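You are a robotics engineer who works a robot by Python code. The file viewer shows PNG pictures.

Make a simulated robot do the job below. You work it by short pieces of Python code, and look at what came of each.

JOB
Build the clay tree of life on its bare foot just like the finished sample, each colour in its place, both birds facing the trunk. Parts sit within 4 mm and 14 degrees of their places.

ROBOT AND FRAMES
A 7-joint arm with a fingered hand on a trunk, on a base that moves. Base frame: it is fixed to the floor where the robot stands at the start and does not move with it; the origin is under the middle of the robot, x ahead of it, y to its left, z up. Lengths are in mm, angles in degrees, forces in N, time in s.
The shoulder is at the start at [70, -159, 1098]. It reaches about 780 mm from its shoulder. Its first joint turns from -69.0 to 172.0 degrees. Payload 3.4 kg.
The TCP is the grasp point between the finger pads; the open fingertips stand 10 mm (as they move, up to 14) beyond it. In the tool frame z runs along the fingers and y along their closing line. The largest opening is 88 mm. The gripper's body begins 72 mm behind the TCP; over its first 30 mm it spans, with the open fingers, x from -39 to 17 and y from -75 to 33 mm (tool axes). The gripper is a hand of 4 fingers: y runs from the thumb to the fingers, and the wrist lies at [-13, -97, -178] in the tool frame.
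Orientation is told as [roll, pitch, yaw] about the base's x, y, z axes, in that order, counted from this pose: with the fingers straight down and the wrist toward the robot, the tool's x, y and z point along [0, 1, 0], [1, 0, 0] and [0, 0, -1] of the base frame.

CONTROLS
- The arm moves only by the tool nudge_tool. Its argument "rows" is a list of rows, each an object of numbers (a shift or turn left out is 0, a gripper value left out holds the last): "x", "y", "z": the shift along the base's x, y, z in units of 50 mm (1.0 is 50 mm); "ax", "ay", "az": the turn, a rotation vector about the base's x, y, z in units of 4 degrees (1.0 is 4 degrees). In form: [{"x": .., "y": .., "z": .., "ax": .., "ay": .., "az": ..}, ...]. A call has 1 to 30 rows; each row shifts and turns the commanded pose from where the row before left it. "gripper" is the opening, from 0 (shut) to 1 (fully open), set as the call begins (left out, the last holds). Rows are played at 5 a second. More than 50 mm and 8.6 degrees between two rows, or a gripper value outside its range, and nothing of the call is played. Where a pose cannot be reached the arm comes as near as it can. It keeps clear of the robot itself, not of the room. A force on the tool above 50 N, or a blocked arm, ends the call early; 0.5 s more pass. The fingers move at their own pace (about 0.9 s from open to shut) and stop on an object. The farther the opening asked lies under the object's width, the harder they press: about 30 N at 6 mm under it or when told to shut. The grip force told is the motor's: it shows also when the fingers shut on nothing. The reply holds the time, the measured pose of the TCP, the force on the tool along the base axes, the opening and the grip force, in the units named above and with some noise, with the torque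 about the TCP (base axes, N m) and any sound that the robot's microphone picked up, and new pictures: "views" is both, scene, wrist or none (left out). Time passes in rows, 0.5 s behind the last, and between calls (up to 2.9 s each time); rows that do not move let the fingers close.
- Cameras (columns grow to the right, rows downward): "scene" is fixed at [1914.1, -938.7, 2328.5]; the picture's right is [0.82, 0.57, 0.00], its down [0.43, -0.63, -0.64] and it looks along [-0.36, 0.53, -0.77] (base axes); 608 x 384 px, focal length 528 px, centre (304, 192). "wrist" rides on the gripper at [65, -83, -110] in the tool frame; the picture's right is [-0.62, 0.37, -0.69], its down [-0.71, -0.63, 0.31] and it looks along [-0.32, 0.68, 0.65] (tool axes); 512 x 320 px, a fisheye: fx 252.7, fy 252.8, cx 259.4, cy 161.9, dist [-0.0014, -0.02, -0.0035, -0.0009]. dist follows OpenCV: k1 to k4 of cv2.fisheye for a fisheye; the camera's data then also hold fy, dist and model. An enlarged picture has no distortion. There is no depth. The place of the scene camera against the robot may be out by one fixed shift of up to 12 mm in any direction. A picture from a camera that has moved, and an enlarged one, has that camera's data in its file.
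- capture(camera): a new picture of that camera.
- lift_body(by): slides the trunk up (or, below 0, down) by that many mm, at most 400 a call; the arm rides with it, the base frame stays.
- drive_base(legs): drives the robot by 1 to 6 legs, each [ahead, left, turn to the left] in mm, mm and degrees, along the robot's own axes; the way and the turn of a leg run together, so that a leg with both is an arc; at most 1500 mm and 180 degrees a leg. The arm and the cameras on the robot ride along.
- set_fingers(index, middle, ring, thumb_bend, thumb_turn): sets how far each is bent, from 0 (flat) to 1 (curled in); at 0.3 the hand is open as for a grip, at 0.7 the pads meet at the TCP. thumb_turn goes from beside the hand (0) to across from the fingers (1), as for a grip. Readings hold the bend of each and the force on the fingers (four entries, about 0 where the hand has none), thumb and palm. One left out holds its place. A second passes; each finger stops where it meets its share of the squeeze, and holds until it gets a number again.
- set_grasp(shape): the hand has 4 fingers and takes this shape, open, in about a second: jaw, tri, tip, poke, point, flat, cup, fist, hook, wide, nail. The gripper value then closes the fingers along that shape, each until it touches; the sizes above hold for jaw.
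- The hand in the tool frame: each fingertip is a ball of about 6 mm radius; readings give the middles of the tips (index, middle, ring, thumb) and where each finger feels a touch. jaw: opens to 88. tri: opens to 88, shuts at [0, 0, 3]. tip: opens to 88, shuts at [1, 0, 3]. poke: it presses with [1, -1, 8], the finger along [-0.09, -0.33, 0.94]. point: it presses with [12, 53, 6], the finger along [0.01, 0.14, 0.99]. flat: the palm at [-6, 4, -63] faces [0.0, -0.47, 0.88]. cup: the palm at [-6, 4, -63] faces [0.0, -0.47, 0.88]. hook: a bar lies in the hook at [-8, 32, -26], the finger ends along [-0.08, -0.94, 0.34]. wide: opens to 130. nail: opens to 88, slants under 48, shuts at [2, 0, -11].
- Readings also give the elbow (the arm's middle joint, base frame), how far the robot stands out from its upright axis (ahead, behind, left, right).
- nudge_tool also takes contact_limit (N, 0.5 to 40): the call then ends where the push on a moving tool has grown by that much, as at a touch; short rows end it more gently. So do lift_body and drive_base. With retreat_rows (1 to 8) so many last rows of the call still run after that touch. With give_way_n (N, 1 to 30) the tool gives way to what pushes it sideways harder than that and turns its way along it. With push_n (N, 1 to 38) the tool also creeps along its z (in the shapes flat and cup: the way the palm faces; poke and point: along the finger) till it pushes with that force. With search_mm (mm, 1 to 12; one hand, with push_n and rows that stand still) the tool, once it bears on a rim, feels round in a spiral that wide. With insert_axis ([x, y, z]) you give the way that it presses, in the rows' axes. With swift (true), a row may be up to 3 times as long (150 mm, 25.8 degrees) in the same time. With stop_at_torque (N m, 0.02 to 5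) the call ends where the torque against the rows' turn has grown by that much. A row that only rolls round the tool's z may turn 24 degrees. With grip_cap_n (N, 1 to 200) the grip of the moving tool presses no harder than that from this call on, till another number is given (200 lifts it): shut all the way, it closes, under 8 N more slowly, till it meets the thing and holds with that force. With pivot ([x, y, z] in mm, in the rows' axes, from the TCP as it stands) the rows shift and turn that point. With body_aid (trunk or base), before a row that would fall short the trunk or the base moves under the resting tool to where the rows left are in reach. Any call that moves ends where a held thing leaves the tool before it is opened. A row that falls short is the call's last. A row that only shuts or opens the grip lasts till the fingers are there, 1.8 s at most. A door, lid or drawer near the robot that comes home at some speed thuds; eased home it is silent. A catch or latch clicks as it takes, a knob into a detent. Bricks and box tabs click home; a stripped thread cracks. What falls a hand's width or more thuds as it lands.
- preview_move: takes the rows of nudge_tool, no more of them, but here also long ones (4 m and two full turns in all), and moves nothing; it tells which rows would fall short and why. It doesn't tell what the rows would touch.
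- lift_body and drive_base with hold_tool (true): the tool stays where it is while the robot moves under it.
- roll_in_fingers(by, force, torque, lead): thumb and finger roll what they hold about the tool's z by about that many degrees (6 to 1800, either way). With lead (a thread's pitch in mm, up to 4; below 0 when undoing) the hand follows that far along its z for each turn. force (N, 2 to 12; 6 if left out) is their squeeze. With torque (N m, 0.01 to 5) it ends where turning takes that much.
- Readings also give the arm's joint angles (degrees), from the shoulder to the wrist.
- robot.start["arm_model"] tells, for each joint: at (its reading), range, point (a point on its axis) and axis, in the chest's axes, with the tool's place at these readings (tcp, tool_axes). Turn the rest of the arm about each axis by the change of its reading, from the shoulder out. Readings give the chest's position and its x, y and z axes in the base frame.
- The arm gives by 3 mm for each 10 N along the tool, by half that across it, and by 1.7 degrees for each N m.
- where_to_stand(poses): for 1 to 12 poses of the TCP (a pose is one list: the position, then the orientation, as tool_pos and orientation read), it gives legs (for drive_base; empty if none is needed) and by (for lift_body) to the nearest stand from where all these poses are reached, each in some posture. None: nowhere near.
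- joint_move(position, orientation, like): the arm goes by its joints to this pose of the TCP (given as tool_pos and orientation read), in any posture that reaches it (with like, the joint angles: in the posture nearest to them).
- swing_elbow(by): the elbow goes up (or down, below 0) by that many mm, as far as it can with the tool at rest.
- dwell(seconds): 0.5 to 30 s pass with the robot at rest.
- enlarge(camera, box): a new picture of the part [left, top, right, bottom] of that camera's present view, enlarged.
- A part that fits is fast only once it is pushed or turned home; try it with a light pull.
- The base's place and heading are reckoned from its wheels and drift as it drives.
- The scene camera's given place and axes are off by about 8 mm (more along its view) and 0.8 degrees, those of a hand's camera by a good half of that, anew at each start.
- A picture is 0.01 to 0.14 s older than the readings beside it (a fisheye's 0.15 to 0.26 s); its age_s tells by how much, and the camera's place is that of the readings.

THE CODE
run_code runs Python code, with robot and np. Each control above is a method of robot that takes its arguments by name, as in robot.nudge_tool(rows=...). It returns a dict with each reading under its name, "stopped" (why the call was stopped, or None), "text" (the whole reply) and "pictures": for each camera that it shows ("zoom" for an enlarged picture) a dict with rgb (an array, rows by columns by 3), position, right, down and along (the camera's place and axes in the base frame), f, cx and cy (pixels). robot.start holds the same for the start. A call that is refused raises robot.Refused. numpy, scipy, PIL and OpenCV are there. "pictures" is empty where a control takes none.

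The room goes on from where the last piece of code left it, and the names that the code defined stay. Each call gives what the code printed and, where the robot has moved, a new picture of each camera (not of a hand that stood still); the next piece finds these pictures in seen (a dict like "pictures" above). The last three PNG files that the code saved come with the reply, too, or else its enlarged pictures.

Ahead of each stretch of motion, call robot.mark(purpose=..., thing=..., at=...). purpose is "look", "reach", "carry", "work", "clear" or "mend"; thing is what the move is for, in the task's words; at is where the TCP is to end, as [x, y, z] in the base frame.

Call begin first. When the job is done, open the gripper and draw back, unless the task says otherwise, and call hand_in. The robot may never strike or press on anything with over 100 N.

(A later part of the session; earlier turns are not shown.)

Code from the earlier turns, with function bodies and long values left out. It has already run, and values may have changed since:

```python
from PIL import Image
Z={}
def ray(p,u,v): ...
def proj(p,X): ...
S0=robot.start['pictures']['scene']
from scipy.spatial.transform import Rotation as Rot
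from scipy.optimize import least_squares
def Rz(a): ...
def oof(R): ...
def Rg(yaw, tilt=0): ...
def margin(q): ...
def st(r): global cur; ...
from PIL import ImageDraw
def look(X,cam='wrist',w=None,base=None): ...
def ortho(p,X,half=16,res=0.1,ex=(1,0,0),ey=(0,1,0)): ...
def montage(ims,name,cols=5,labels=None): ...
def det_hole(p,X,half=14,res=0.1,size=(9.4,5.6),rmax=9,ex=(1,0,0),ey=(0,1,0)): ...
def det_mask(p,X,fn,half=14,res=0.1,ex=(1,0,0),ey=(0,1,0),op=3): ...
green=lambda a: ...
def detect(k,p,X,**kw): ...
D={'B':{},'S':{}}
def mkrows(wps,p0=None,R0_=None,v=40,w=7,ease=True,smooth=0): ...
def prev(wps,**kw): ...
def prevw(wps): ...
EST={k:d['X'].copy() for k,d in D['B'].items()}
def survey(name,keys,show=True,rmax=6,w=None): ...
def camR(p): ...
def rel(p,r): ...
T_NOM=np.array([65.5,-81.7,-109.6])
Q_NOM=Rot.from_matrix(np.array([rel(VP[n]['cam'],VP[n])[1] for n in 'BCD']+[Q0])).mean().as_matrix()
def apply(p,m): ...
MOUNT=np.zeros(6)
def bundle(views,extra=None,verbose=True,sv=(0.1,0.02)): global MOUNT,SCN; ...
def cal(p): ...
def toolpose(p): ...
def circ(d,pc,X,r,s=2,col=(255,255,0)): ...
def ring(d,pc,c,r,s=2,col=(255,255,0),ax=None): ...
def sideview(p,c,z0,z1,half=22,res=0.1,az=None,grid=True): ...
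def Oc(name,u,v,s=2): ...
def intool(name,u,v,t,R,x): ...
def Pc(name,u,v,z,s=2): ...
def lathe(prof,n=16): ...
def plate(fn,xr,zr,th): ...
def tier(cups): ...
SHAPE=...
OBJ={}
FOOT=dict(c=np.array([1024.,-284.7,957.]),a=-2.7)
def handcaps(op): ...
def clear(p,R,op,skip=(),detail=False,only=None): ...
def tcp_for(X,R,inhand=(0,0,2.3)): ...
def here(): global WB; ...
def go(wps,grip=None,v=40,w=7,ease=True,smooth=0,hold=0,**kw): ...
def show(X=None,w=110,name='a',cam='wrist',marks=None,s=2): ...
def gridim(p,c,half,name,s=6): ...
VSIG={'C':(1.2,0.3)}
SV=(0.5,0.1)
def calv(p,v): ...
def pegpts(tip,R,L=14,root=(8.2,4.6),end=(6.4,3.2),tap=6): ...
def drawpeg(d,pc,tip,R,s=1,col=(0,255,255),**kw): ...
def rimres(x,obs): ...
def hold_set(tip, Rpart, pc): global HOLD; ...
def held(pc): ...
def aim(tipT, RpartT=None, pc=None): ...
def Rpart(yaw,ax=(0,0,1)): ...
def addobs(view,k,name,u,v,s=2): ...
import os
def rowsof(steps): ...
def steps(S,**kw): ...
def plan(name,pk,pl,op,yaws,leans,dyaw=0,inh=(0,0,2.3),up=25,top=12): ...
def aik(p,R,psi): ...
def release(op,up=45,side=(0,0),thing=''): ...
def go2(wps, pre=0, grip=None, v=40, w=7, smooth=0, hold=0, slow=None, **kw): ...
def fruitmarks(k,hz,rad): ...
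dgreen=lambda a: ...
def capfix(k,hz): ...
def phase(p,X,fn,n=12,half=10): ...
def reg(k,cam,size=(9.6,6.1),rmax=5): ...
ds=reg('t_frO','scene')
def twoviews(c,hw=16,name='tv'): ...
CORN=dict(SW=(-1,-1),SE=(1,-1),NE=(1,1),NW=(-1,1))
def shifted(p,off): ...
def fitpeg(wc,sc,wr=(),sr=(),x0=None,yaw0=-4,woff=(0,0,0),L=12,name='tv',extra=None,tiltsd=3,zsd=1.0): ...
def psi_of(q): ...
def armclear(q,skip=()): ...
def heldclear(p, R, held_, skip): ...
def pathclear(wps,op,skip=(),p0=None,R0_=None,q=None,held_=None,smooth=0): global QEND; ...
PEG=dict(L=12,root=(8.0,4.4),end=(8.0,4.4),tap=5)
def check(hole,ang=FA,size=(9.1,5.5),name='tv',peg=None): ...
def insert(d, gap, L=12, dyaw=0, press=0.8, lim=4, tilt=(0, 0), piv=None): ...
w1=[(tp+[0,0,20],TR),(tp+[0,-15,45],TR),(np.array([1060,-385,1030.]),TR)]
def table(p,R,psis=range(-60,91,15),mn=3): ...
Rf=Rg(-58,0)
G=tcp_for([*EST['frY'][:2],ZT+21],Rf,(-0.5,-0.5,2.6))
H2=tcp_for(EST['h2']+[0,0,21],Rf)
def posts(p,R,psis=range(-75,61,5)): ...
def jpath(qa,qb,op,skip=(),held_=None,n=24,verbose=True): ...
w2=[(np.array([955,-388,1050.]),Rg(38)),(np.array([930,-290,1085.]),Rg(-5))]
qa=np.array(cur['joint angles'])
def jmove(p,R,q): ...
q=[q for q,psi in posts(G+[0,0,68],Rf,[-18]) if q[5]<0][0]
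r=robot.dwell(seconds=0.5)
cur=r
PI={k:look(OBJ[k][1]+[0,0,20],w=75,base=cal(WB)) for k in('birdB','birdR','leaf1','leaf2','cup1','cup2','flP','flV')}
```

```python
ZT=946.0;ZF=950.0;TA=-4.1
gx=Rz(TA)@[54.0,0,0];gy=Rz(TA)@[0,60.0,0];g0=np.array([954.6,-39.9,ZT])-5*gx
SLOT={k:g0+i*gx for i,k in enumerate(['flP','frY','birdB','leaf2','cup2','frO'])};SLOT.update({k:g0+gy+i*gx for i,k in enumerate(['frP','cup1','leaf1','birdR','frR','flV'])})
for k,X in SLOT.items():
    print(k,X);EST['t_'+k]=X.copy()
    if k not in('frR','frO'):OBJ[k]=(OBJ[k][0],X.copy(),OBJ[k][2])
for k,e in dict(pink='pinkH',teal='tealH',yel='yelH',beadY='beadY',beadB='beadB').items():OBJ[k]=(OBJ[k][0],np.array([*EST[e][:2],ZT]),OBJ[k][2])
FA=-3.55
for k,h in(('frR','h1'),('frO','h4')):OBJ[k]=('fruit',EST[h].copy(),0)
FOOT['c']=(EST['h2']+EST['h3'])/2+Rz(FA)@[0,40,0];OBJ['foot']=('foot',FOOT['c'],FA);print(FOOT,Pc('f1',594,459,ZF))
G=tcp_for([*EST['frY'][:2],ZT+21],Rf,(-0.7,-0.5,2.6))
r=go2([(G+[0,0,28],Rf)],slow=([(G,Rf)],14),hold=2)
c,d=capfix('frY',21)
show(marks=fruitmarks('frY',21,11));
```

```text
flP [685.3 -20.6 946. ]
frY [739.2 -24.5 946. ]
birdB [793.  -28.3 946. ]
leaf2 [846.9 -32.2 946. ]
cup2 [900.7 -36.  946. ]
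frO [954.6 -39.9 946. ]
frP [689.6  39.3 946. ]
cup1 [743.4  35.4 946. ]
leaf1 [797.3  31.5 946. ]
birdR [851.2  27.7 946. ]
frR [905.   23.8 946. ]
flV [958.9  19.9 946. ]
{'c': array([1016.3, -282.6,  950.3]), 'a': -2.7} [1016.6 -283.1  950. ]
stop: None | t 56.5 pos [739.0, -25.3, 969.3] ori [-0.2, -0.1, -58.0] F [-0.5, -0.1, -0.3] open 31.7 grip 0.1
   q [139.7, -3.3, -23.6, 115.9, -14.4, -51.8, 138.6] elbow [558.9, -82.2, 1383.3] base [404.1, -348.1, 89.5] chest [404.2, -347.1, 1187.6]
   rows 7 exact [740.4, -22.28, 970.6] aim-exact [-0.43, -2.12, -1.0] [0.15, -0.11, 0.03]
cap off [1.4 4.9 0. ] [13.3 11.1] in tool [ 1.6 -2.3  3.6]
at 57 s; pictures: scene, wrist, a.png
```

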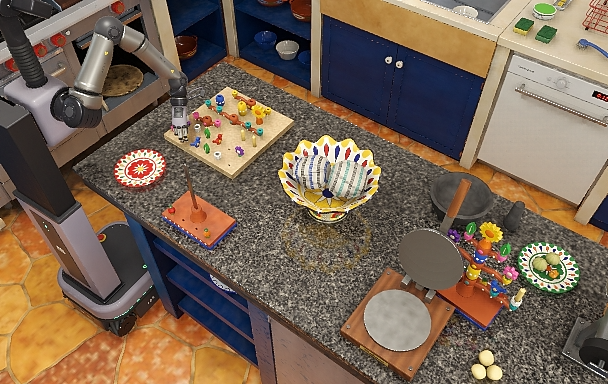

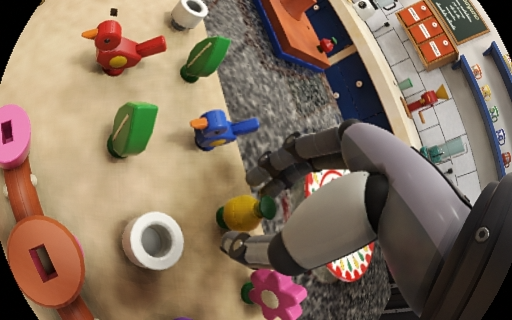

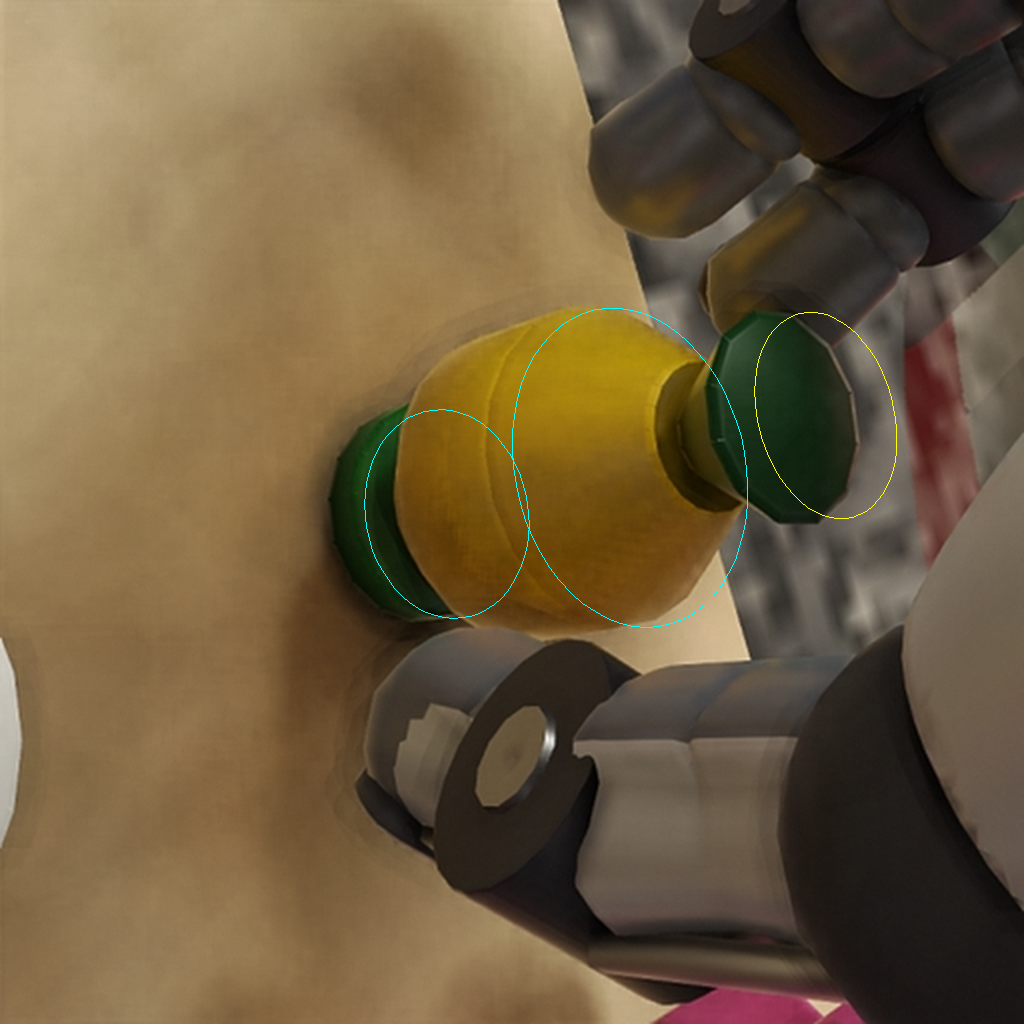

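View /workdir/runs/start0/m2.png

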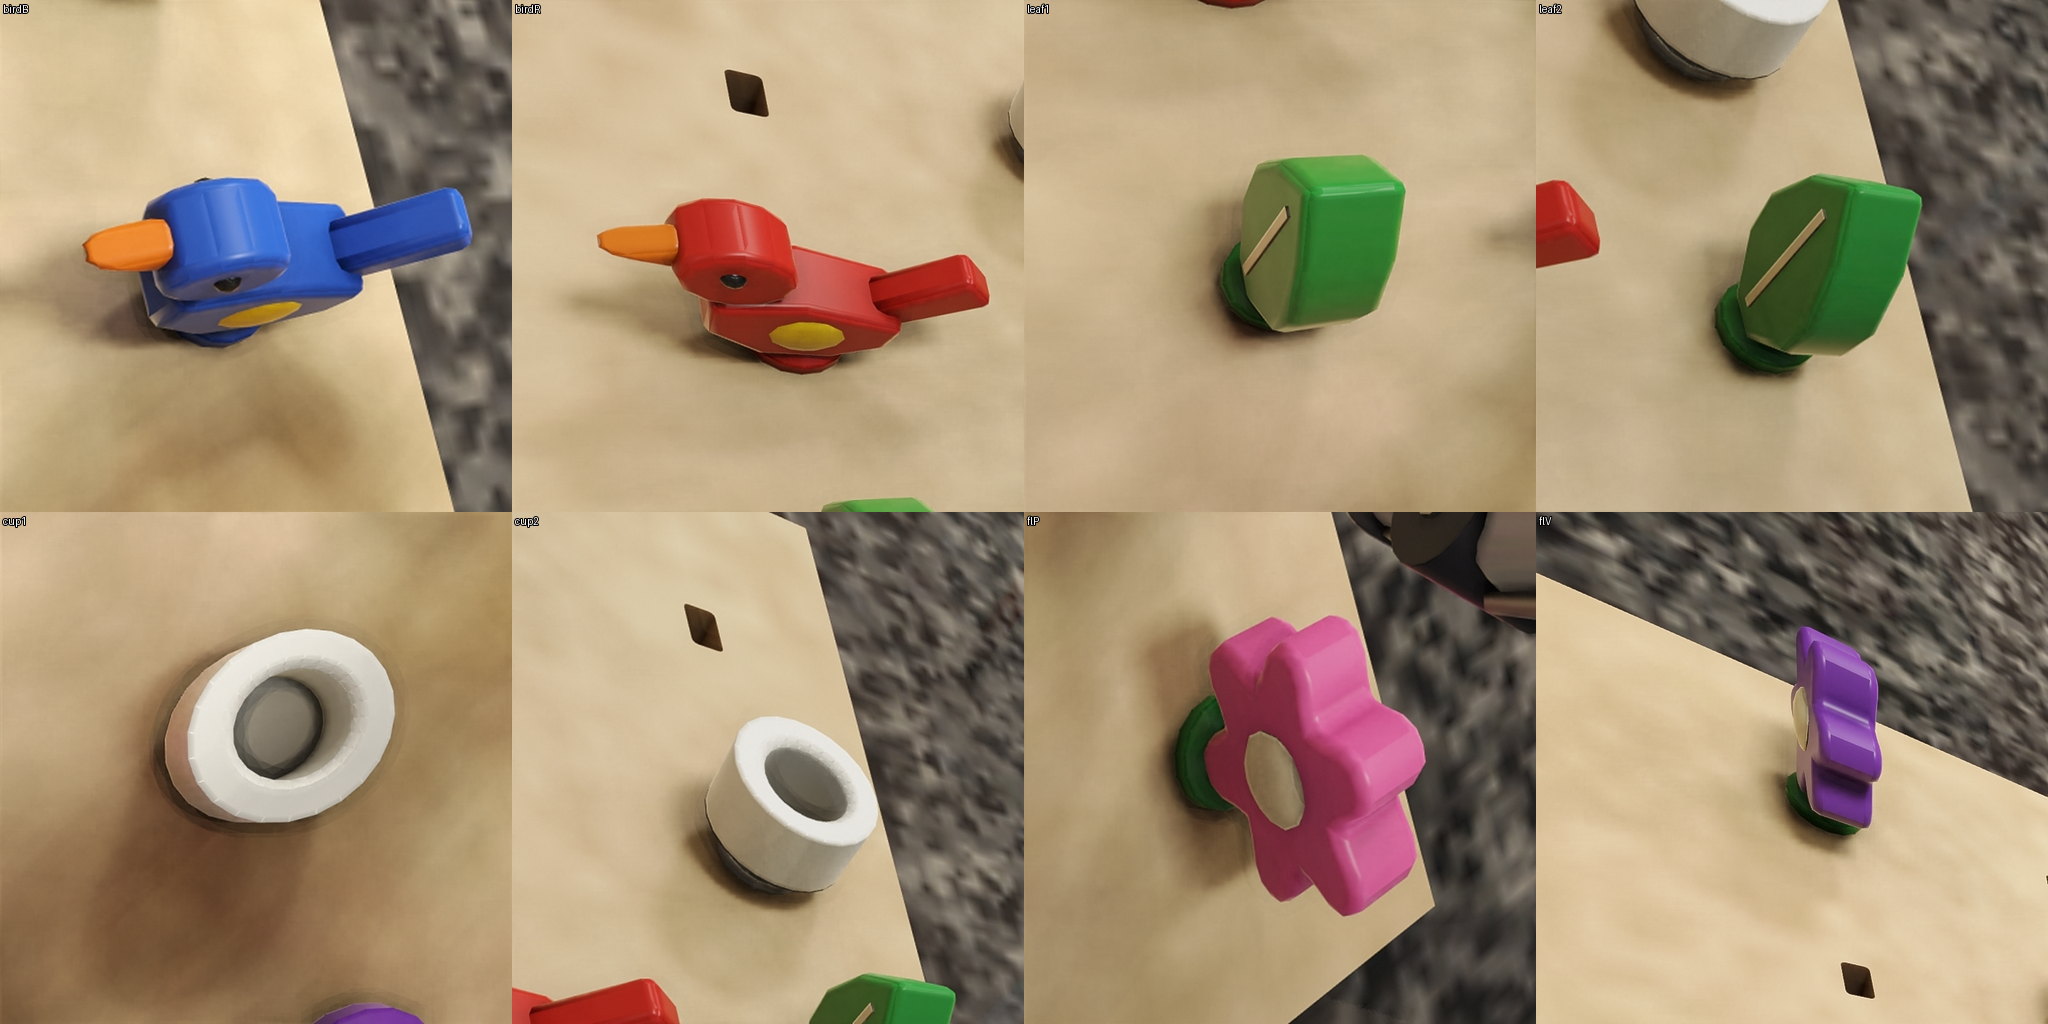

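```python
def hsize(k): return (12.8,7.8) if (k.endswith('H') or k.startswith('bead')) else (9.6,6.1) if k.startswith('t_') else (9.1,5.5)
def localize(keys,extra=(),verbose=True):
    # returns the wrist camera corrected by known landmarks, and the tool pose that goes with it
    global LOC
    tp,TR=here();b=cal(WB);obs=[]
    for k in keys:
        u,v=proj(b,EST[k])
        if not(6<u<506 and 6<v<314):continue
        p=look(EST[k],base=b,w=int(np.clip(36*252/np.linalg.norm(EST[k]-b['position'])*1.5,60,110)));sz=hsize(k);d=det_hole(cal(p),EST[k],size=sz,rmax=6)
        if d is None or abs(d['dims'][0]-sz[0])>0.6 or abs(d['dims'][1]-sz[1])>0.6:
            if verbose:print('  skip',k,None if d is None else d['dims'])
            continue
        obs.append((k,EST[k],camR(b).T@ray(cal(p),*d['uv'])[1]))
    for k,X,p,uv in extra: obs.append((k,X,camR(b).T@ray(cal(p),*uv)[1]))
    pri=camR(b).T@(np.array(cur['tool_pos'])-tp)/2
    def res(x):
        c=apply(b,x);R=camR(c);out=[(x[:3]-pri)/0.9,x[3:]/0.12]
        for k,X,a in obs:
            d=R@a;E=X-c['position'];out.append((E-d*(E@d))/0.2)
        return np.concatenate(out)
    s=least_squares(res,np.zeros(6));LOC=s.x;c=apply(b,s.x);dR=camR(c)@camR(b).T;tp2=c['position']+dR@(tp-b['position'])
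    if verbose:print('  localize',[o[0] for o in obs],'tcp shift',(tp2-tp).round(2).tolist(),'vs tool_pos',(tp2-cur['tool_pos']).round(2).tolist(),'rot',s.x[3:].round(2).tolist(),'res',(np.linalg.norm(s.fun[6:].reshape(-1,3),axis=1)*0.2).round(2).tolist())
    return tp2,dR@TR
def lcal(p): return apply(cal(p),LOC)
tp2,TR2=localize(['pinkE','pinkH','t_frR','t_frO'],extra=[('cap',EST['frY'],Z['a'],(783/2,417/2))])
G=tcp_for([*EST['frY'][:2],ZT+21],TR2,(-0.7,-0.5,2.6));print(G-tp2)
```

```text
localize ['pinkE', 'pinkH', 't_frR', 'cap'] tcp shift [-0.84, -2.19, 1.51] vs tool_pos [0.56, 0.83, 2.81] rot [0.04, 0.08, -0.05] res [0.07, 0.1, 0.01, 0.18]
[ 0.4  0.1 -2.5]
at 57 s; pictures: 363_zoom.png, 364_zoom.png, 365_zoom.png
```

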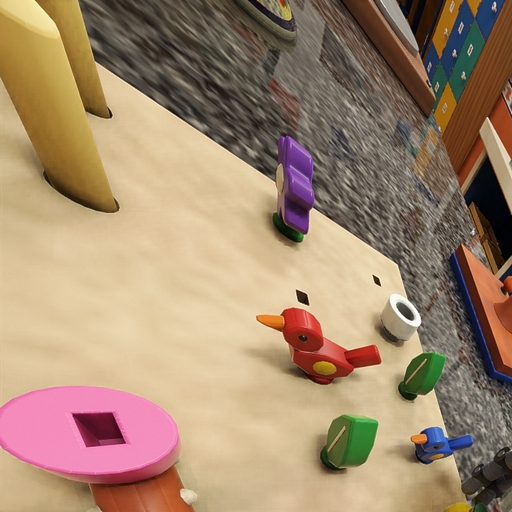

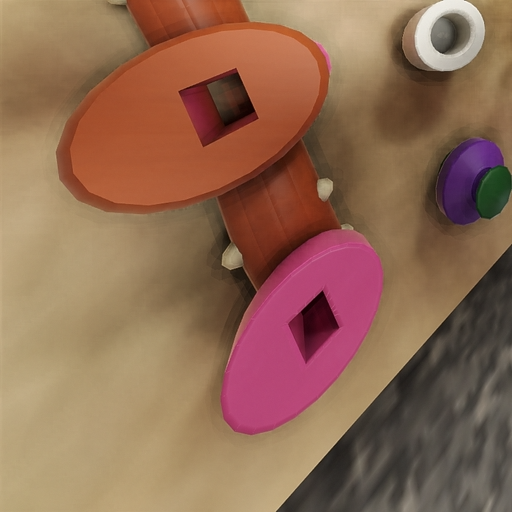

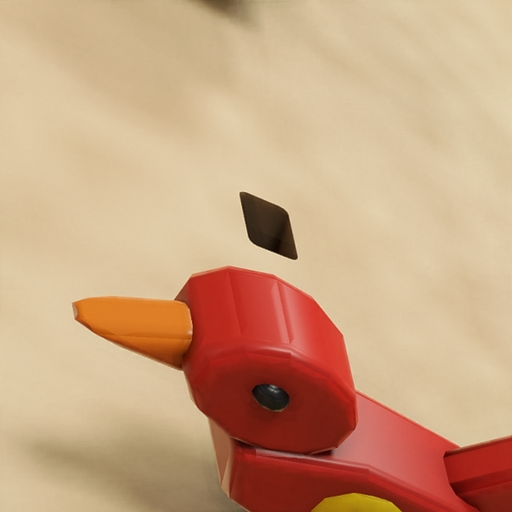

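```python
def closeat(d,cap=8,hold=4,dR=None):
    tp,TR=here();r=go2([(tp+np.array(d),TR if dR is None else dR@TR)],grip=0.0,grip_cap_n=cap,hold=hold);print(r['finger forces'],r['fingertips']);return r
def lift(h=55,first=16,v=18):
    tp,TR=here();r=go2([(tp+[0,0,first],TR),(tp+[0,0,h],TR)],v=v,hold=2);print(r['finger forces'],r['fingertips']);return r
closeat([0.4,0.1,-3.2])
tp2,_=localize(['pinkE','pinkH','t_frR']);ZPICK=tp2[2]
robot.mark(purpose='carry',thing='yellow fruit',at=[984,-321,973])
lift(52)
tp2,TR2=localize(['pinkE','pinkH','t_frR','t_frO','t_frY'])
tipg=np.array([*SLOT['frY'][:2],ZT-12+tp2[2]-ZPICK]);print(tipg)
twoviews(tipg+[0,0,8]);show(name='a2');
```

```text
stop: None | t 58.1 pos [739.8, -24.0, 967.3] ori [-0.2, -0.1, -58.0] F [0.5, -0.1, 1.1] open 12.9 grip 6.1
   q [139.2, -3.1, -23.6, 115.6, -14.3, -51.5, 138.6] elbow [561.0, -79.0, 1381.5] base [404.1, -348.1, 89.6] chest [403.9, -347.3, 1187.6]
   rows 5 exact [739.69, -23.51, 968.16] aim-exact [1.11, 1.33, -0.76] [-0.14, -0.02, 0.04]
[2.1, 4.0, 0.0, 0.1, 5.8, 0.0] [[7.2, 12.0, 4.2], [-6.7, 12.3, 4.2], [-21.3, -5.7, -49.9], [0.3, -16.7, 3.1]]
  localize ['pinkE', 'pinkH', 't_frR'] tcp shift [0.64, -0.44, -0.72] vs tool_pos [0.53, 0.05, 0.14] rot [0.03, 0.0, 0.01] res [0.08, 0.07, 0.03]
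stop: None | t 59.5 pos [739.6, -24.8, 1018.6] ori [-0.2, -0.1, -58.0] F [0.4, 0.2, 0.6] open 13.3 grip 7.9
   q [147.3, -5.4, -25.2, 116.5, -14.2, -58.3, 134.7] elbow [549.6, -108.5, 1410.3] base [404.1, -348.1, 89.6] chest [404.0, -347.2, 1187.6]
   rows 6 exact [740.25, -24.04, 1017.85] aim-exact [-0.56, 0.53, 2.31] [0.1, -0.02, -0.17]
[2.9, 5.3, 0.0, 0.1, 8.0, 0.1] [[7.5, 11.0, 3.4], [-6.7, 12.3, 4.2], [-22.2, -4.1, -54.9], [0.3, -16.7, 3.1]]
  localize ['pinkE', 'pinkH', 't_frR', 't_frO', 't_frY'] tcp shift [0.04, -0.87, 0.35] vs tool_pos [0.69, -0.11, -0.4] rot [-0.05, 0.03, 0.09] res [0.04, 0.05, 0.09, 0.06, 0.04]
[739.2 -24.5 984.8]
right panel starts at 760
at 60 s; pictures: scene, wrist, tv.png, a2.png
```

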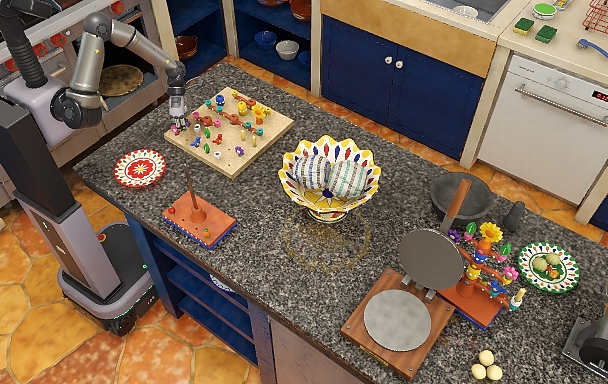

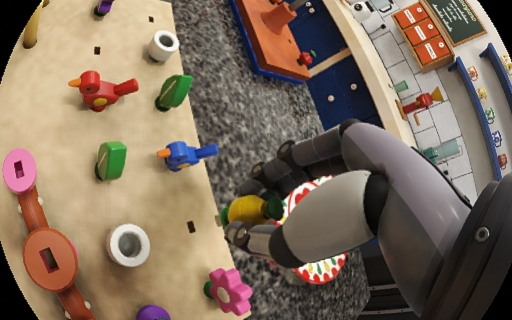

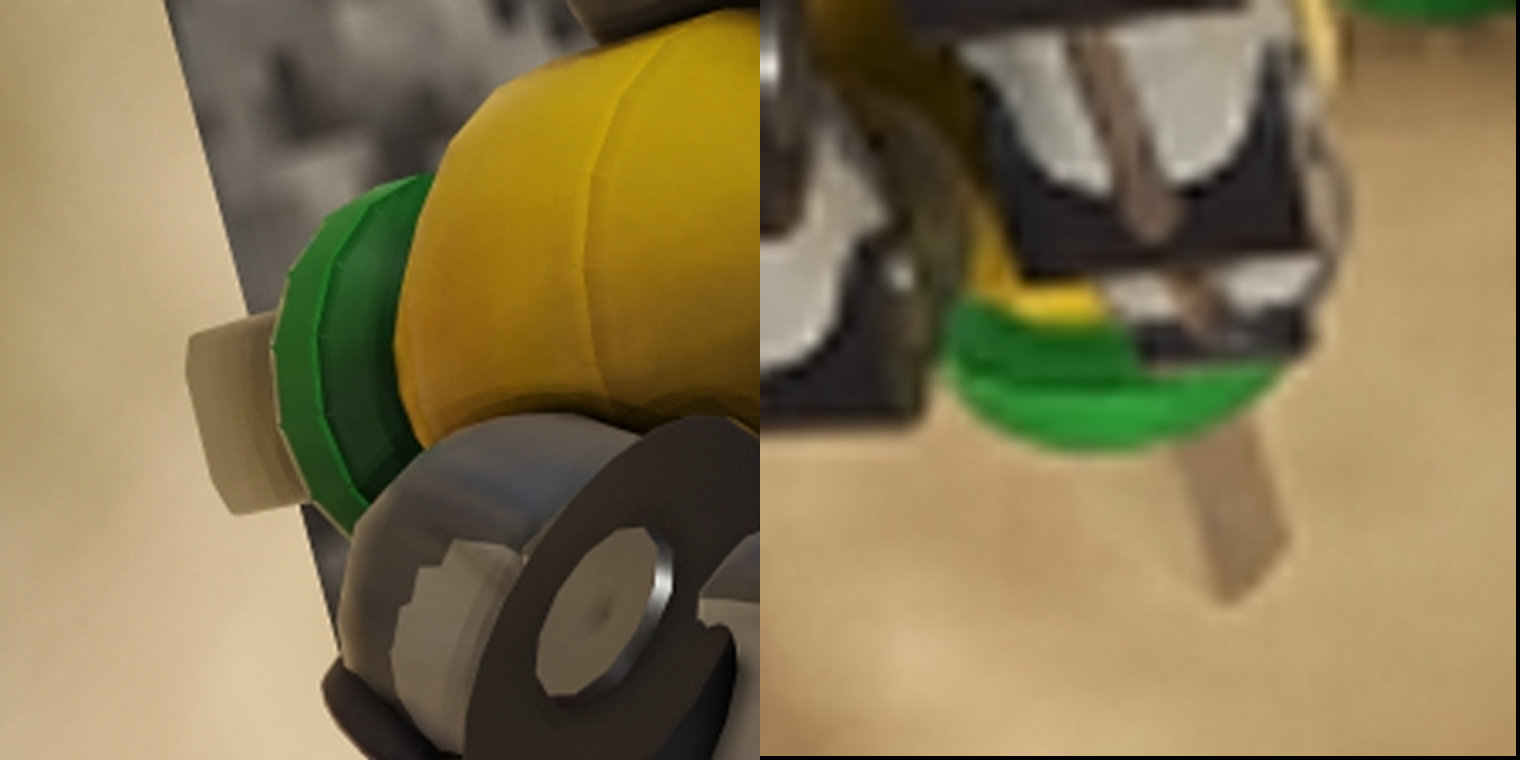

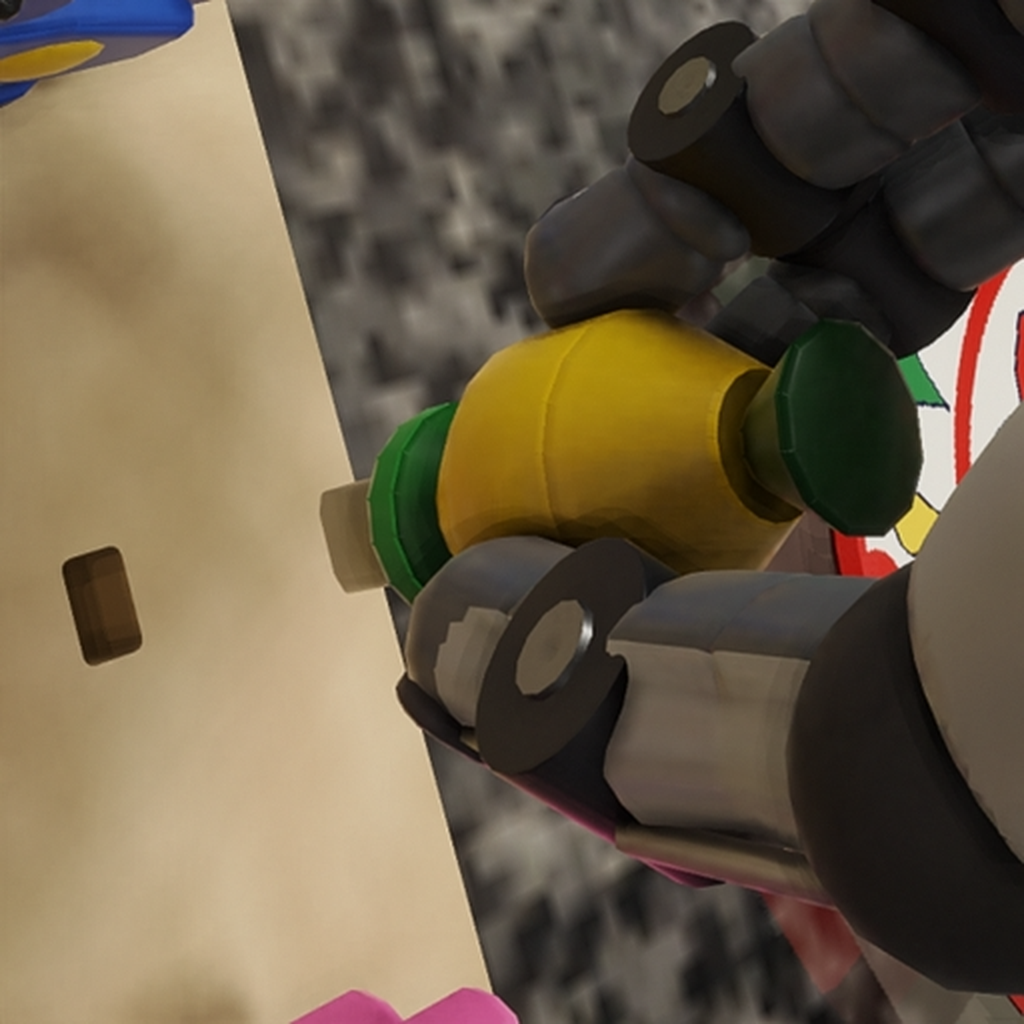

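```python
def fitpeg(wc,sc,wr=(),sr=(),x0=None,yaw0=-4,L=12,name='tv',extra=None,tiltsd=3,zsd=1.0,rc=7.85,yawsd=6):
    pw=lcal(Z[name+'w']);ps=cal(Z[name+'s']);ox=Z[name+'_x']
    def model(x): return x[:3],Rot.from_rotvec(np.radians([x[3],x[4],0])).as_matrix()@Rz(x[5])
    def perp(p,uv,X):
        o,d=ray(p,*uv);E=X-o;return E-d*(E@d)
    def res(x):
        t,R=model(x);out=[]
        for p,C,dx in[(pw,wc,0),(ps,sc,ox)]:
            for k,(u,v) in C.items():out+=list(perp(p,(u-dx,v),t+R@[CORN[k][0]*4.0,CORN[k][1]*2.2,0])/0.2)
        c=t+R[:,2]*L
        for p,C,dx in[(pw,wr,0),(ps,sr,ox)]:
            for u,v in C:
                o,d=ray(p,u-dx,v);X=o+d*((c-o)@R[:,2])/(d@R[:,2]);out.append((np.linalg.norm(X-c)-rc)/0.25)
        if extra:
            for p,uv,loc in extra: out+=list(perp(p,uv,t+R@np.array(loc,float))/0.25)
        out+=[x[3]/tiltsd,x[4]/tiltsd,(x[5]-yaw0)/yawsd,(x[2]-x0[2])/zsd]
        return np.array(out)
    s=least_squares(res,np.r_[x0,0,0,yaw0]);sd=np.sqrt(np.diag(np.linalg.inv(s.jac.T@s.jac)))
    print('peg',s.x.round(2).tolist(),'sd',sd.round(2).tolist(),'rms',np.sqrt((s.fun**2).mean()).round(2),'vs guess',(s.x[:3]-x0).round(2).tolist())
    t,R=model(s.x);hold_set(t,R,pw);return t,R
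def aim(tipT,RpartT=None):
    # uses the landmark-corrected pose; returns a target in the frame that go2 plans in
    tp,TR=here();b=cal(WB);c=apply(b,LOC);dRl=camR(c)@camR(b).T;tp2=c['position']+dRl@(tp-b['position']);TR2=dRl@TR
    t,Rp=held(c);dR=np.eye(3) if RpartT is None else RpartT@Rp.T
    return np.array(tipT,float)+dR@(tp2-t)+(tp-tp2),dR@TR
t,Rp=fitpeg(dict(NE=(188,337),NW=(232,515)),dict(SE=(1226,608),NE=(1291,541)),[(375,185),(325,215),(287,272),(272,348),(280,425),(310,495),(350,535)],[(950,372),(985,418),(1040,446),(1100,454),(1170,443),(1235,412)],x0=tipg,extra=[(lcal(Z['a2']),(850/2,428/2),(0,0,12+39.3))])
T,R=aim(EST['h2']+[0,0,6],Rz(FA));print(T,oof(R))
w=[(np.array([800,-70,1030.]),R),(np.array([925,-230,1035.]),R),(T+[-8,0,40],R),(T+[0,0,22],R)]
pathclear(w+[(T,R)],16,['frY']);prevw(w+[(T,R)])
```

```text
peg [739.63, -24.54, 984.8, 0.53, -1.61, -1.73] sd [0.1, 0.12, 0.09, 0.41, 0.3, 1.63] rms 0.63 vs guess [0.48, -0.08, 0.04]
[ 985.4 -319.8  989.3] [ -1.8   0.4 -59.7]
hand [(16.0, 'foot', [985.0, -320.0, 989.0]), (16.0, 'foot', [985.0, -320.0, 1003.0])] 
arm (40, 'foot', [985.0, -320.0, 989.0]) margin (13, np.float64(0.0)) maxerr 0.0 end q [151.  33. -81. 111. -29. -23.  95.] psi -24
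every row is in reach
fingertips at the last pose, as now bent (base frame): [[996.0, -327.0, 986.0], [985.0, -335.0, 985.0], [965.0, -328.0, 1045.0], [977.0, -307.0, 986.0]]
at 60 s; pictures: scene, wrist
```

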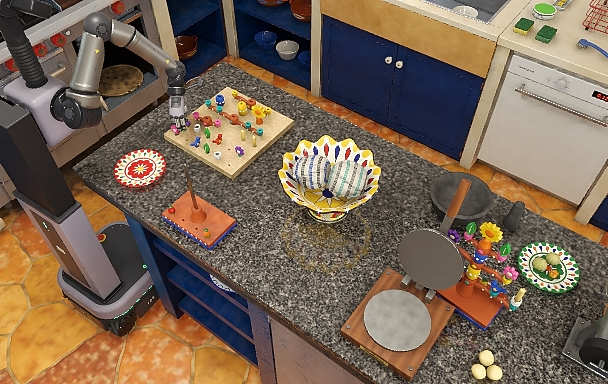

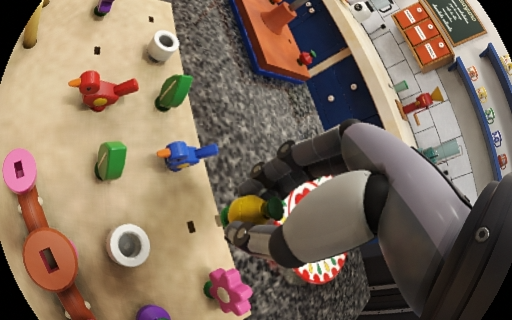

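```python
w=[(np.array([755,-80,1032.]),R),(np.array([925,-245,1035.]),R),(T+[-10,-2,42],R),(T+[0,0,22],R)]
pathclear(w+[(T,R)],16,['frY'])
r=go2(w,smooth=1,slow=([(T,R)],12),hold=3)
def check(hole,ang=None,size=(9.1,5.5),name='tv',peg=None,keys=None,hw=16):
    ang=FA if ang is None else ang
    if keys is not None: localize(keys)
    pc=lcal(WB);t,Rp=held(pc);ims=[];c=(t+hole)/2+[0,0,2]
    for cam in('wrist','scene'):
        p=look(c,cam=cam,w=60,base=pc if cam=='wrist' else cal(S0))
        dist=np.linalg.norm(p['position']-t);half=min(190,int(hw*p['f']/dist*(1.0 if cam=='scene' else 1.15)));s=max(1,int(round(380/half)))
        q=gridim(p,c,half,name+cam[0],s);os.remove(name+cam[0]+'.png');a=q['rgb'].astype(float);a=(255*(a/max(np.percentile(a,99),1)).clip(0,1)**0.85).astype(np.uint8);im_=Image.fromarray(a);d=ImageDraw.Draw(im_);qc=lcal(q) if cam=='wrist' else cal(q)
        for x in pegpts(t,Rp,**(peg or PEG))[0][:4]:
            u,v=proj(qc,x);d.ellipse([u-3,v-3,u+3,v+3],outline=(0,255,255))
        for sx in(-1,1):
            for sy in(-1,1):
                u,v=proj(qc,hole+Rz(ang)@[sx*size[0]/2,sy*size[1]/2,0]);d.ellipse([u-3,v-3,u+3,v+3],outline=(255,255,0))
        ims.append(np.array(im_))
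    Z[name+'_x']=max(i.shape[1] for i in ims);montage(ims,name,2);print('tip',t.round(2).tolist(),'hole-tip',(hole-t).round(2).tolist(),'part rpy',Rot.from_matrix(Rp).as_euler('xyz',degrees=True));return t,Rp
t,Rp=check(EST['h2'],keys=['h3'])
```

```text
hand [(16.0, 'foot', [985.0, -320.0, 989.0]), (16.0, 'foot', [985.0, -320.0, 1003.0])] 
arm (40, 'foot', [985.0, -320.0, 989.0]) margin (12, np.float64(0.0)) maxerr 0.0 end q [152.  33. -81. 111. -30. -23.  96.] psi -23
stop: None | t 63.4 pos [984.0, -320.5, 988.5] ori [-1.6, 0.3, -59.7] F [1.5, 0.3, -0.6] open 13.3 grip 7.6
   q [153.5, 32.5, -81.5, 111.7, -33.9, -23.5, 99.1] elbow [734.9, -181.3, 1382.0] base [404.1, -348.1, 89.5] chest [404.5, -349.2, 1187.9]
   rows 17 exact [986.07, -319.44, 990.03] aim-exact [-0.65, -0.36, -0.77] [-0.04, 0.28, -0.04]
  skip h3 [6.2 4.8]
  localize [] tcp shift [-1.03, -0.53, -0.77] vs tool_pos [1.03, 0.53, 0.77] rot [0.0, 0.0, 0.0] res []
tip [983.59, -319.82, 955.89] hole-tip [0.28, -0.73, -5.64] part rpy [ 0.1 -0.2 -3.4]
at 63 s; pictures: scene, wrist, tv.png
```

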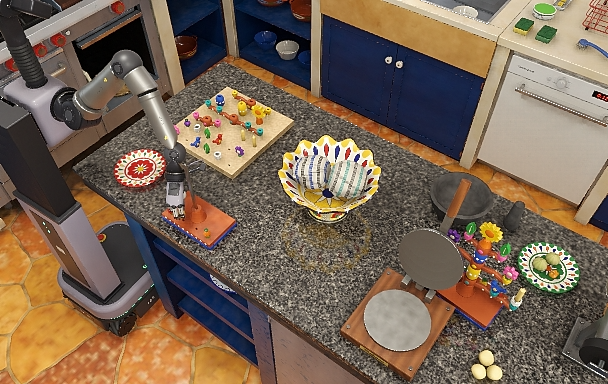

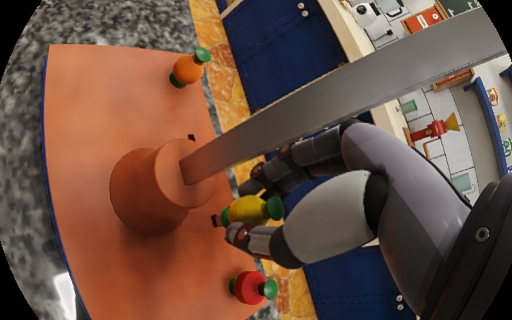

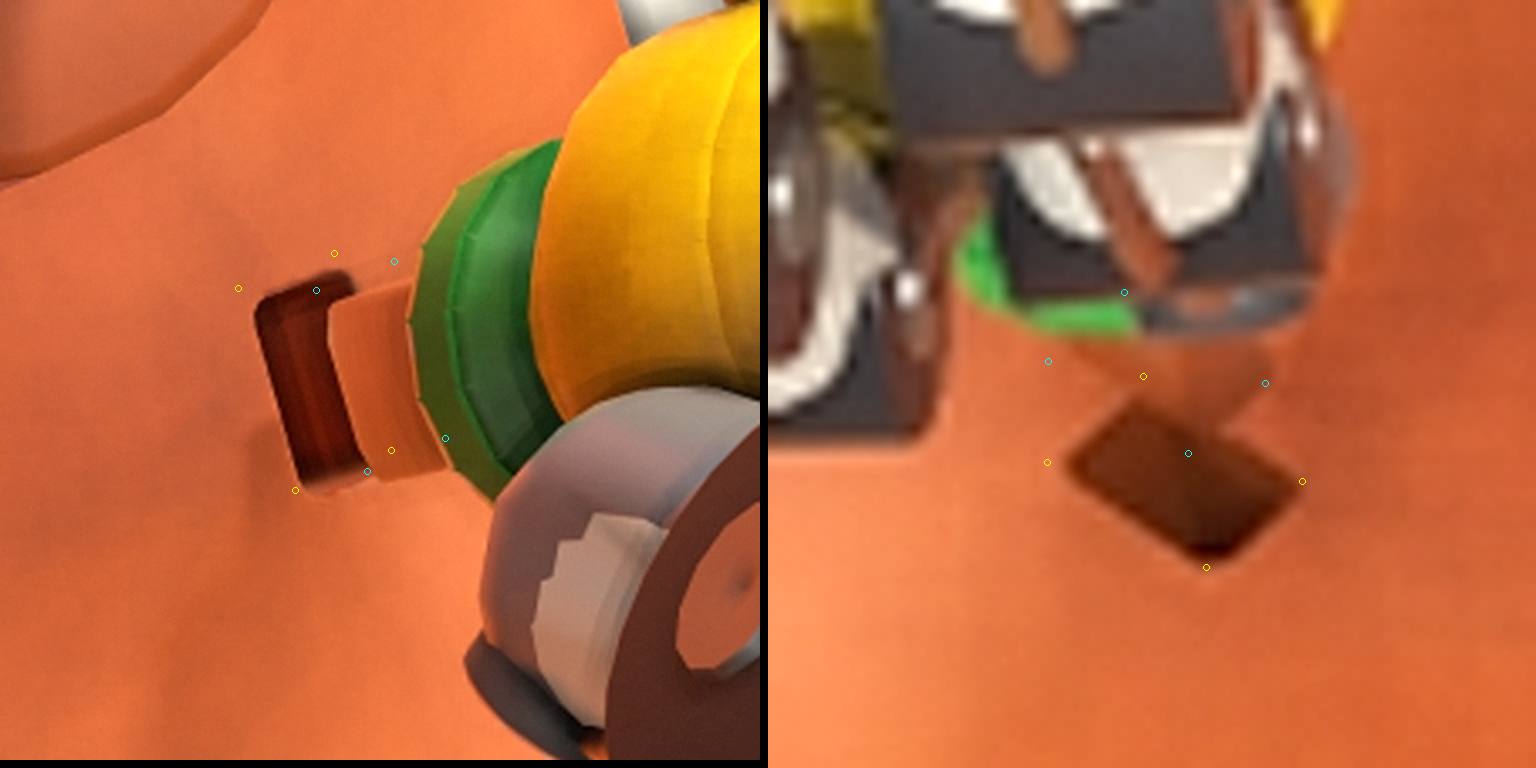

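```python
def relfit(hole,hw,hs,wc,sc,ang=None,size=(9.1,5.5),name='tv',keys=(),**kw):
    ang=FA if ang is None else ang;ox=Z[name+'_x'];Hc=lambda k:hole+Rz(ang)@[CORN[k][0]*size[0]/2,CORN[k][1]*size[1]/2,0]
    localize(list(keys),extra=[(k,Hc(k),Z[name+'w'],uv) for k,uv in hw.items()])
    q=Z[name+'s']
    if hs:
        e=np.mean([np.array([u-ox,v])-proj(cal(q),Hc(k)) for k,(u,v) in hs.items()],0);q['cx']+=e[0];q['cy']+=e[1];print('  scene shift px',e)
    t0,R0p=held(lcal(WB));kw.setdefault('yaw0',Rot.from_matrix(R0p).as_euler('xyz',degrees=True)[2]);kw.setdefault('yawsd',2.5);kw.setdefault('tiltsd',1.5)
    t,Rp=fitpeg(wc,sc,x0=t0,name=name,**kw);print('hole-tip',(hole-t).round(2).tolist());return t,Rp
t,Rp=relfit(EST['h2'],dict(NE=(251,303),NW=(305,497),SE=(350,265)),dict(SW=(1062,466),SE=(1212,568),NE=(1308,484)),dict(NE=(329,303),NW=(380,483)),dict(SE=(1207,441),NE=(1280,372)),wr=[(510,152),(458,186),(422,245),(408,322),(418,398),(450,468)])
```

```text
localize ['NE', 'NW', 'SE'] tcp shift [-0.41, -0.21, -0.91] vs tool_pos [1.66, 0.86, 0.62] rot [0.02, -0.03, 0.0] res [0.15, 0.2, 0.13]
  scene shift px [8.5 2.3]
peg [983.68, -319.37, 956.42, -0.72, 0.33, -2.98] sd [0.12, 0.14, 0.18, 0.69, 0.7, 1.51] rms 0.28 vs guess [-0.55, 0.12, 0.67]
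hole-tip [0.19, -1.18, -6.17]
at 63 s; pictures: none, as the robot has not moved
```

```python
r=insert(EST['h2']-t,6.2)
t,Rp=check(EST['h2'],keys=['h3'])
OBJ['frY']=('fruit',EST['h2'].copy(),0)
SHAPE['fruitP']=lathe([(0,7.8),(4,7),(9,12),(17,12),(23,5),(29,6.6)]);SHAPE['fruitO']=lathe([(0,7.8),(4,7),(12,10),(19,11),(28,6),(35,6.6)]);SHAPE['fruitY']=lathe([(0,7.8),(4,7),(14,10),(21,11),(32,6),(39,6.6)]);SHAPE['fruitR']=lathe([(0,7.8),(4,7),(10,12),(19,12),(26,5),(33,6.6)])
for k in('frP','frO','frY','frR'):OBJ[k]=('fruit'+k[2],OBJ[k][1],0)
plan('frP',SLOT['frP']+[0,0,13],EST['h3']+[0,0,13],29,list(range(20,66,5))+[-150,-135,-120,-105,-90],(-15,-8,0,8),top=10)
plan('frP',SLOT['frP']+[0,0,13],EST['h3']+[0,0,13],29,[-165,-150,-135,-120,-105,120,135,150],(-8,0,8),dyaw=180,top=6)
```

```text
stop: None | t 66.4 pos [985.1, -321.9, 971.5] ori [-1.6, 0.3, -59.7] F [-0.6, -2.1, 0.3] open 13.4 grip 7.7
   q [150.3, 35.0, -79.8, 111.3, -33.5, -21.0, 100.8] elbow [745.7, -172.8, 1369.1] base [404.1, -348.1, 89.5] chest [404.4, -349.4, 1188.0]
   asked [0.19, -1.18, -19.0] moved [-0.8, -0.26, -18.61] meanF [0.17, -1.06, 0.52]
  skip h3 None
  localize [] tcp shift [-0.08, -1.1, 0.04] vs tool_pos [0.08, 1.1, -0.04] rot [0.0, 0.0, 0.0] res []
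tip [983.18, -320.5, 938.76] hole-tip [0.68, -0.05, 11.49] part rpy [-0.7  0.3 -3.1]
frP [5.4, -135, -8, 5.4, 'pink', 5.7, 'foot', 29, 14]
frP [4.5, 30, 0, 4.6, 'pink', 4.5, 'frO', 17, 44]
frP [4.1, 25, -8, 4.7, 'cup1', 4.1, 'frO', 26, 47]
frP [3.1, 35, 8, 3.3, 'pink', 5.0, 'frO', 8, 35]
frP [0.9, -150, -8, 10.9, 'cup1', 5.5, 'foot', 26, 2]
frP [-39.6, -135, -15, 5.3, 'flP', 5.0, 'foot', 26, -99]
frP [-39.6, -150, -15, 9.1, 'cup1', 4.7, 'foot', 27, -99]
frP [5.8, -150, -8, 10.9, 'cup1', 5.8, 'foot', 26, 47]
frP [5.4, -135, -8, 5.4, 'pink', 5.6, 'foot', 29, 42]
frP [4.5, -150, 0, 10.8, 'pink', 4.5, 'frO', 32, 44]
frP [3.2, -135, 0, 3.2, 'pink', 6.5, 'foot', 36, 36]
at 66 s; pictures: scene, wrist, tv.png
```

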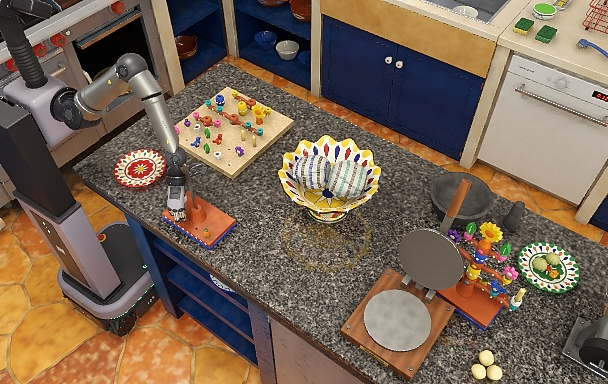

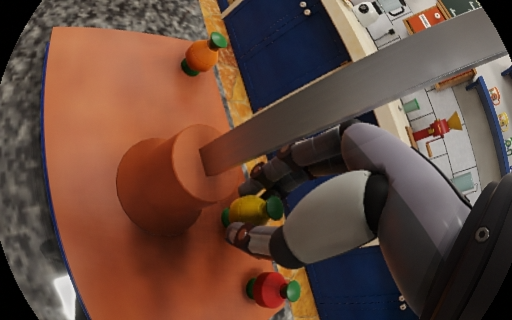

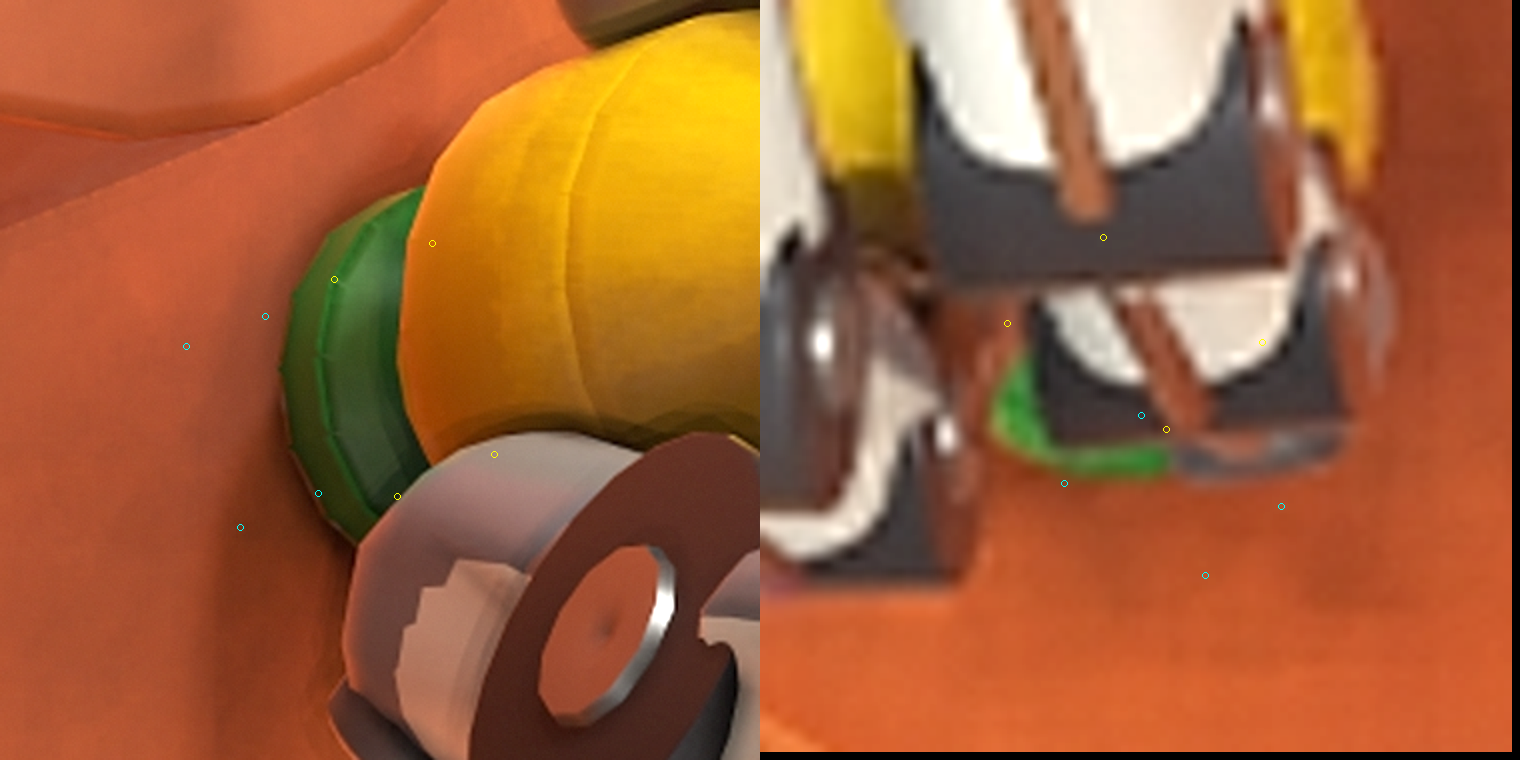

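```python
for l in(-8,-4,0):
    for y in(25,28,31,34):
        R_=Rg(y,l);print(l,y,{k:float(v) for k,v in clear(tcp_for(SLOT['frP']+[0,0,13.5],R_,(-.5,-.5,2.6)),R_,28,['frP','tray'],detail=True).items()},{k:float(v) for k,v in clear(tcp_for(EST['h3']+[0,0,13.5],R_,(-.5,-.5,2.6)),R_,26,['frP'],detail=True).items()})
Rf=Rg(28,-4);G=tcp_for(SLOT['frP']+[0,0,13.5],Rf,(-.5,-.5,2.6));table(G+[0,0,55],Rf,range(-45,46,15));table(G,Rf,range(-45,46,15))
tp,TR=here()
w1=[(tp+[0,0,20],TR),(tp+[-6,0,50],TR),(np.array([925,-250,1050.]),Rg(-50))]
w2=[(np.array([850,-60,1040.]),Rg(0)),(np.array([750,25,1030.]),Rg(22,-3)),(G+[0,0,55],Rf),(G,Rf)]
pathclear(w1+w2,28,['frP','tray']);prevw(w1+w2)
```

```text
-8 25 {'pink': 4.7, 'cup1': 5.1, 'flP': 30.8, 'leaf1': 54.8} {'frO': 4.9, 'foot': 6.3, 'frY': 16.3, 'frR': 62.6}
-8 28 {'pink': 2.8, 'cup1': 6.6, 'flP': 31.2, 'leaf1': 56.1} {'frO': 6.2, 'foot': 6.3, 'frY': 17.1, 'frR': 61.1}
-8 31 {'pink': 0.8, 'cup1': 7.9, 'flP': 31.6, 'leaf1': 57.4} {'foot': 6.4, 'frO': 7.3, 'frY': 17.9, 'frR': 60.0}
-8 34 {'pink': -1.1, 'cup1': 9.3, 'flP': 30.7, 'leaf1': 58.9} {'foot': 6.3, 'frO': 8.6, 'frY': 18.9, 'frR': 59.3}
-4 25 {'cup1': 4.3, 'pink': 6.1, 'flP': 28.1, 'leaf1': 53.3} {'frO': 4.1, 'foot': 6.8, 'frY': 18.2, 'frR': 65.7}
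-4 28 {'pink': 4.2, 'cup1': 5.7, 'flP': 28.6, 'leaf1': 54.4} {'frO': 5.3, 'foot': 6.9, 'frY': 19.1, 'frR': 65.2}
-4 31 {'pink': 2.3, 'cup1': 7.1, 'flP': 29.2, 'leaf1': 55.6} {'frO': 6.5, 'foot': 6.9, 'frY': 20.1, 'frR': 64.6}
-4 34 {'pink': 0.4, 'cup1': 8.4, 'flP': 29.3, 'leaf1': 57.0} {'foot': 6.9, 'frO': 7.8, 'frY': 21.2, 'frR': 64.3}
0 25 {'cup1': 3.3, 'pink': 7.0, 'flP': 25.6, 'leaf1': 51.8} {'frO': 3.2, 'foot': 7.2, 'frY': 19.1, 'frR': 66.3}
0 28 {'cup1': 4.7, 'pink': 5.2, 'flP': 26.2, 'leaf1': 52.8} {'frO': 4.5, 'foot': 7.2, 'frY': 20.2, 'frR': 67.1}
0 31 {'pink': 3.5, 'cup1': 6.1, 'flP': 26.8, 'leaf1': 53.9} {'frO': 5.7, 'foot': 7.3, 'frY': 21.3, 'frR': 68.1}
0 34 {'pink': 1.7, 'cup1': 7.4, 'flP': 26.8, 'leaf1': 55.1} {'frO': 6.9, 'foot': 7.3, 'frY': 22.6, 'frR': 69.1}
-45 []
-30 []
-15 [([158, -11, -13, 134, 114, 18, -64], 11), ([158, -11, -13, 134, -66, -18, 116], 11)]
0 [([161, 3, -8, 134, 99, 31, -55], 9), ([161, 3, -8, 134, -81, -31, 125], 9)]
15 [([162, 17, -3, 134, 91, 45, -53], 7), ([162, 17, -3, 134, -89, -45, 127], 7)]
30 [([162, 31, 3, 134, 85, 58, -53], 7), ([162, 31, 3, 134, -95, -58, 127], 7)]
45 [([160, 45, 9, 134, 79, 72, -55], 9), ([160, 45, 9, 134, -101, -72, 125], 9)]
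-45 []
-30 []
-15 [([147, -9, -13, 133, 84, 18, -30], 13), ([147, -9, -13, 133, -96, -18, 150], 13)]
0 [([149, 4, -7, 133, 81, 31, -34], 20), ([149, 4, -7, 133, -99, -31, 146], 20)]
15 [([150, 18, -2, 133, 78, 45, -38], 19), ([150, 18, -2, 133, -102, -45, 142], 19)]
30 [([150, 32, 4, 133, 74, 58, -42], 20), ([150, 32, 4, 133, -106, -58, 138], 20)]
45 [([148, 46, 11, 133, 69, 71, -47], 22), ([148, 46, 11, 133, -111, -71, 133], 22)]
hand [(4.2, 'pink', [690.0, 40.0, 962.0]), (5.0, 'pink', [690.0, 40.0, 976.0])] 
arm (41, 'foot', [985.0, -320.0, 985.0]) margin (0, np.float64(2.3)) maxerr 27.2 end q [141. -23. -22. 133. -31.   1.  95.] psi -32
would fall short: row 7 (row 7: the arm would meet the robot's body; short by 24.0 mm and 0.0 degrees; another posture of the arm reaches the last pose; with body_aid the robot looks for a place from which the rows are in reach)
fingertips at the last pose, as now bent (base frame): [[696.0, 49.0, 957.0], [704.0, 37.0, 958.0], [695.0, 20.0, 1017.0], [676.0, 30.0, 958.0]]
at 66 s; pictures: scene, wrist
```

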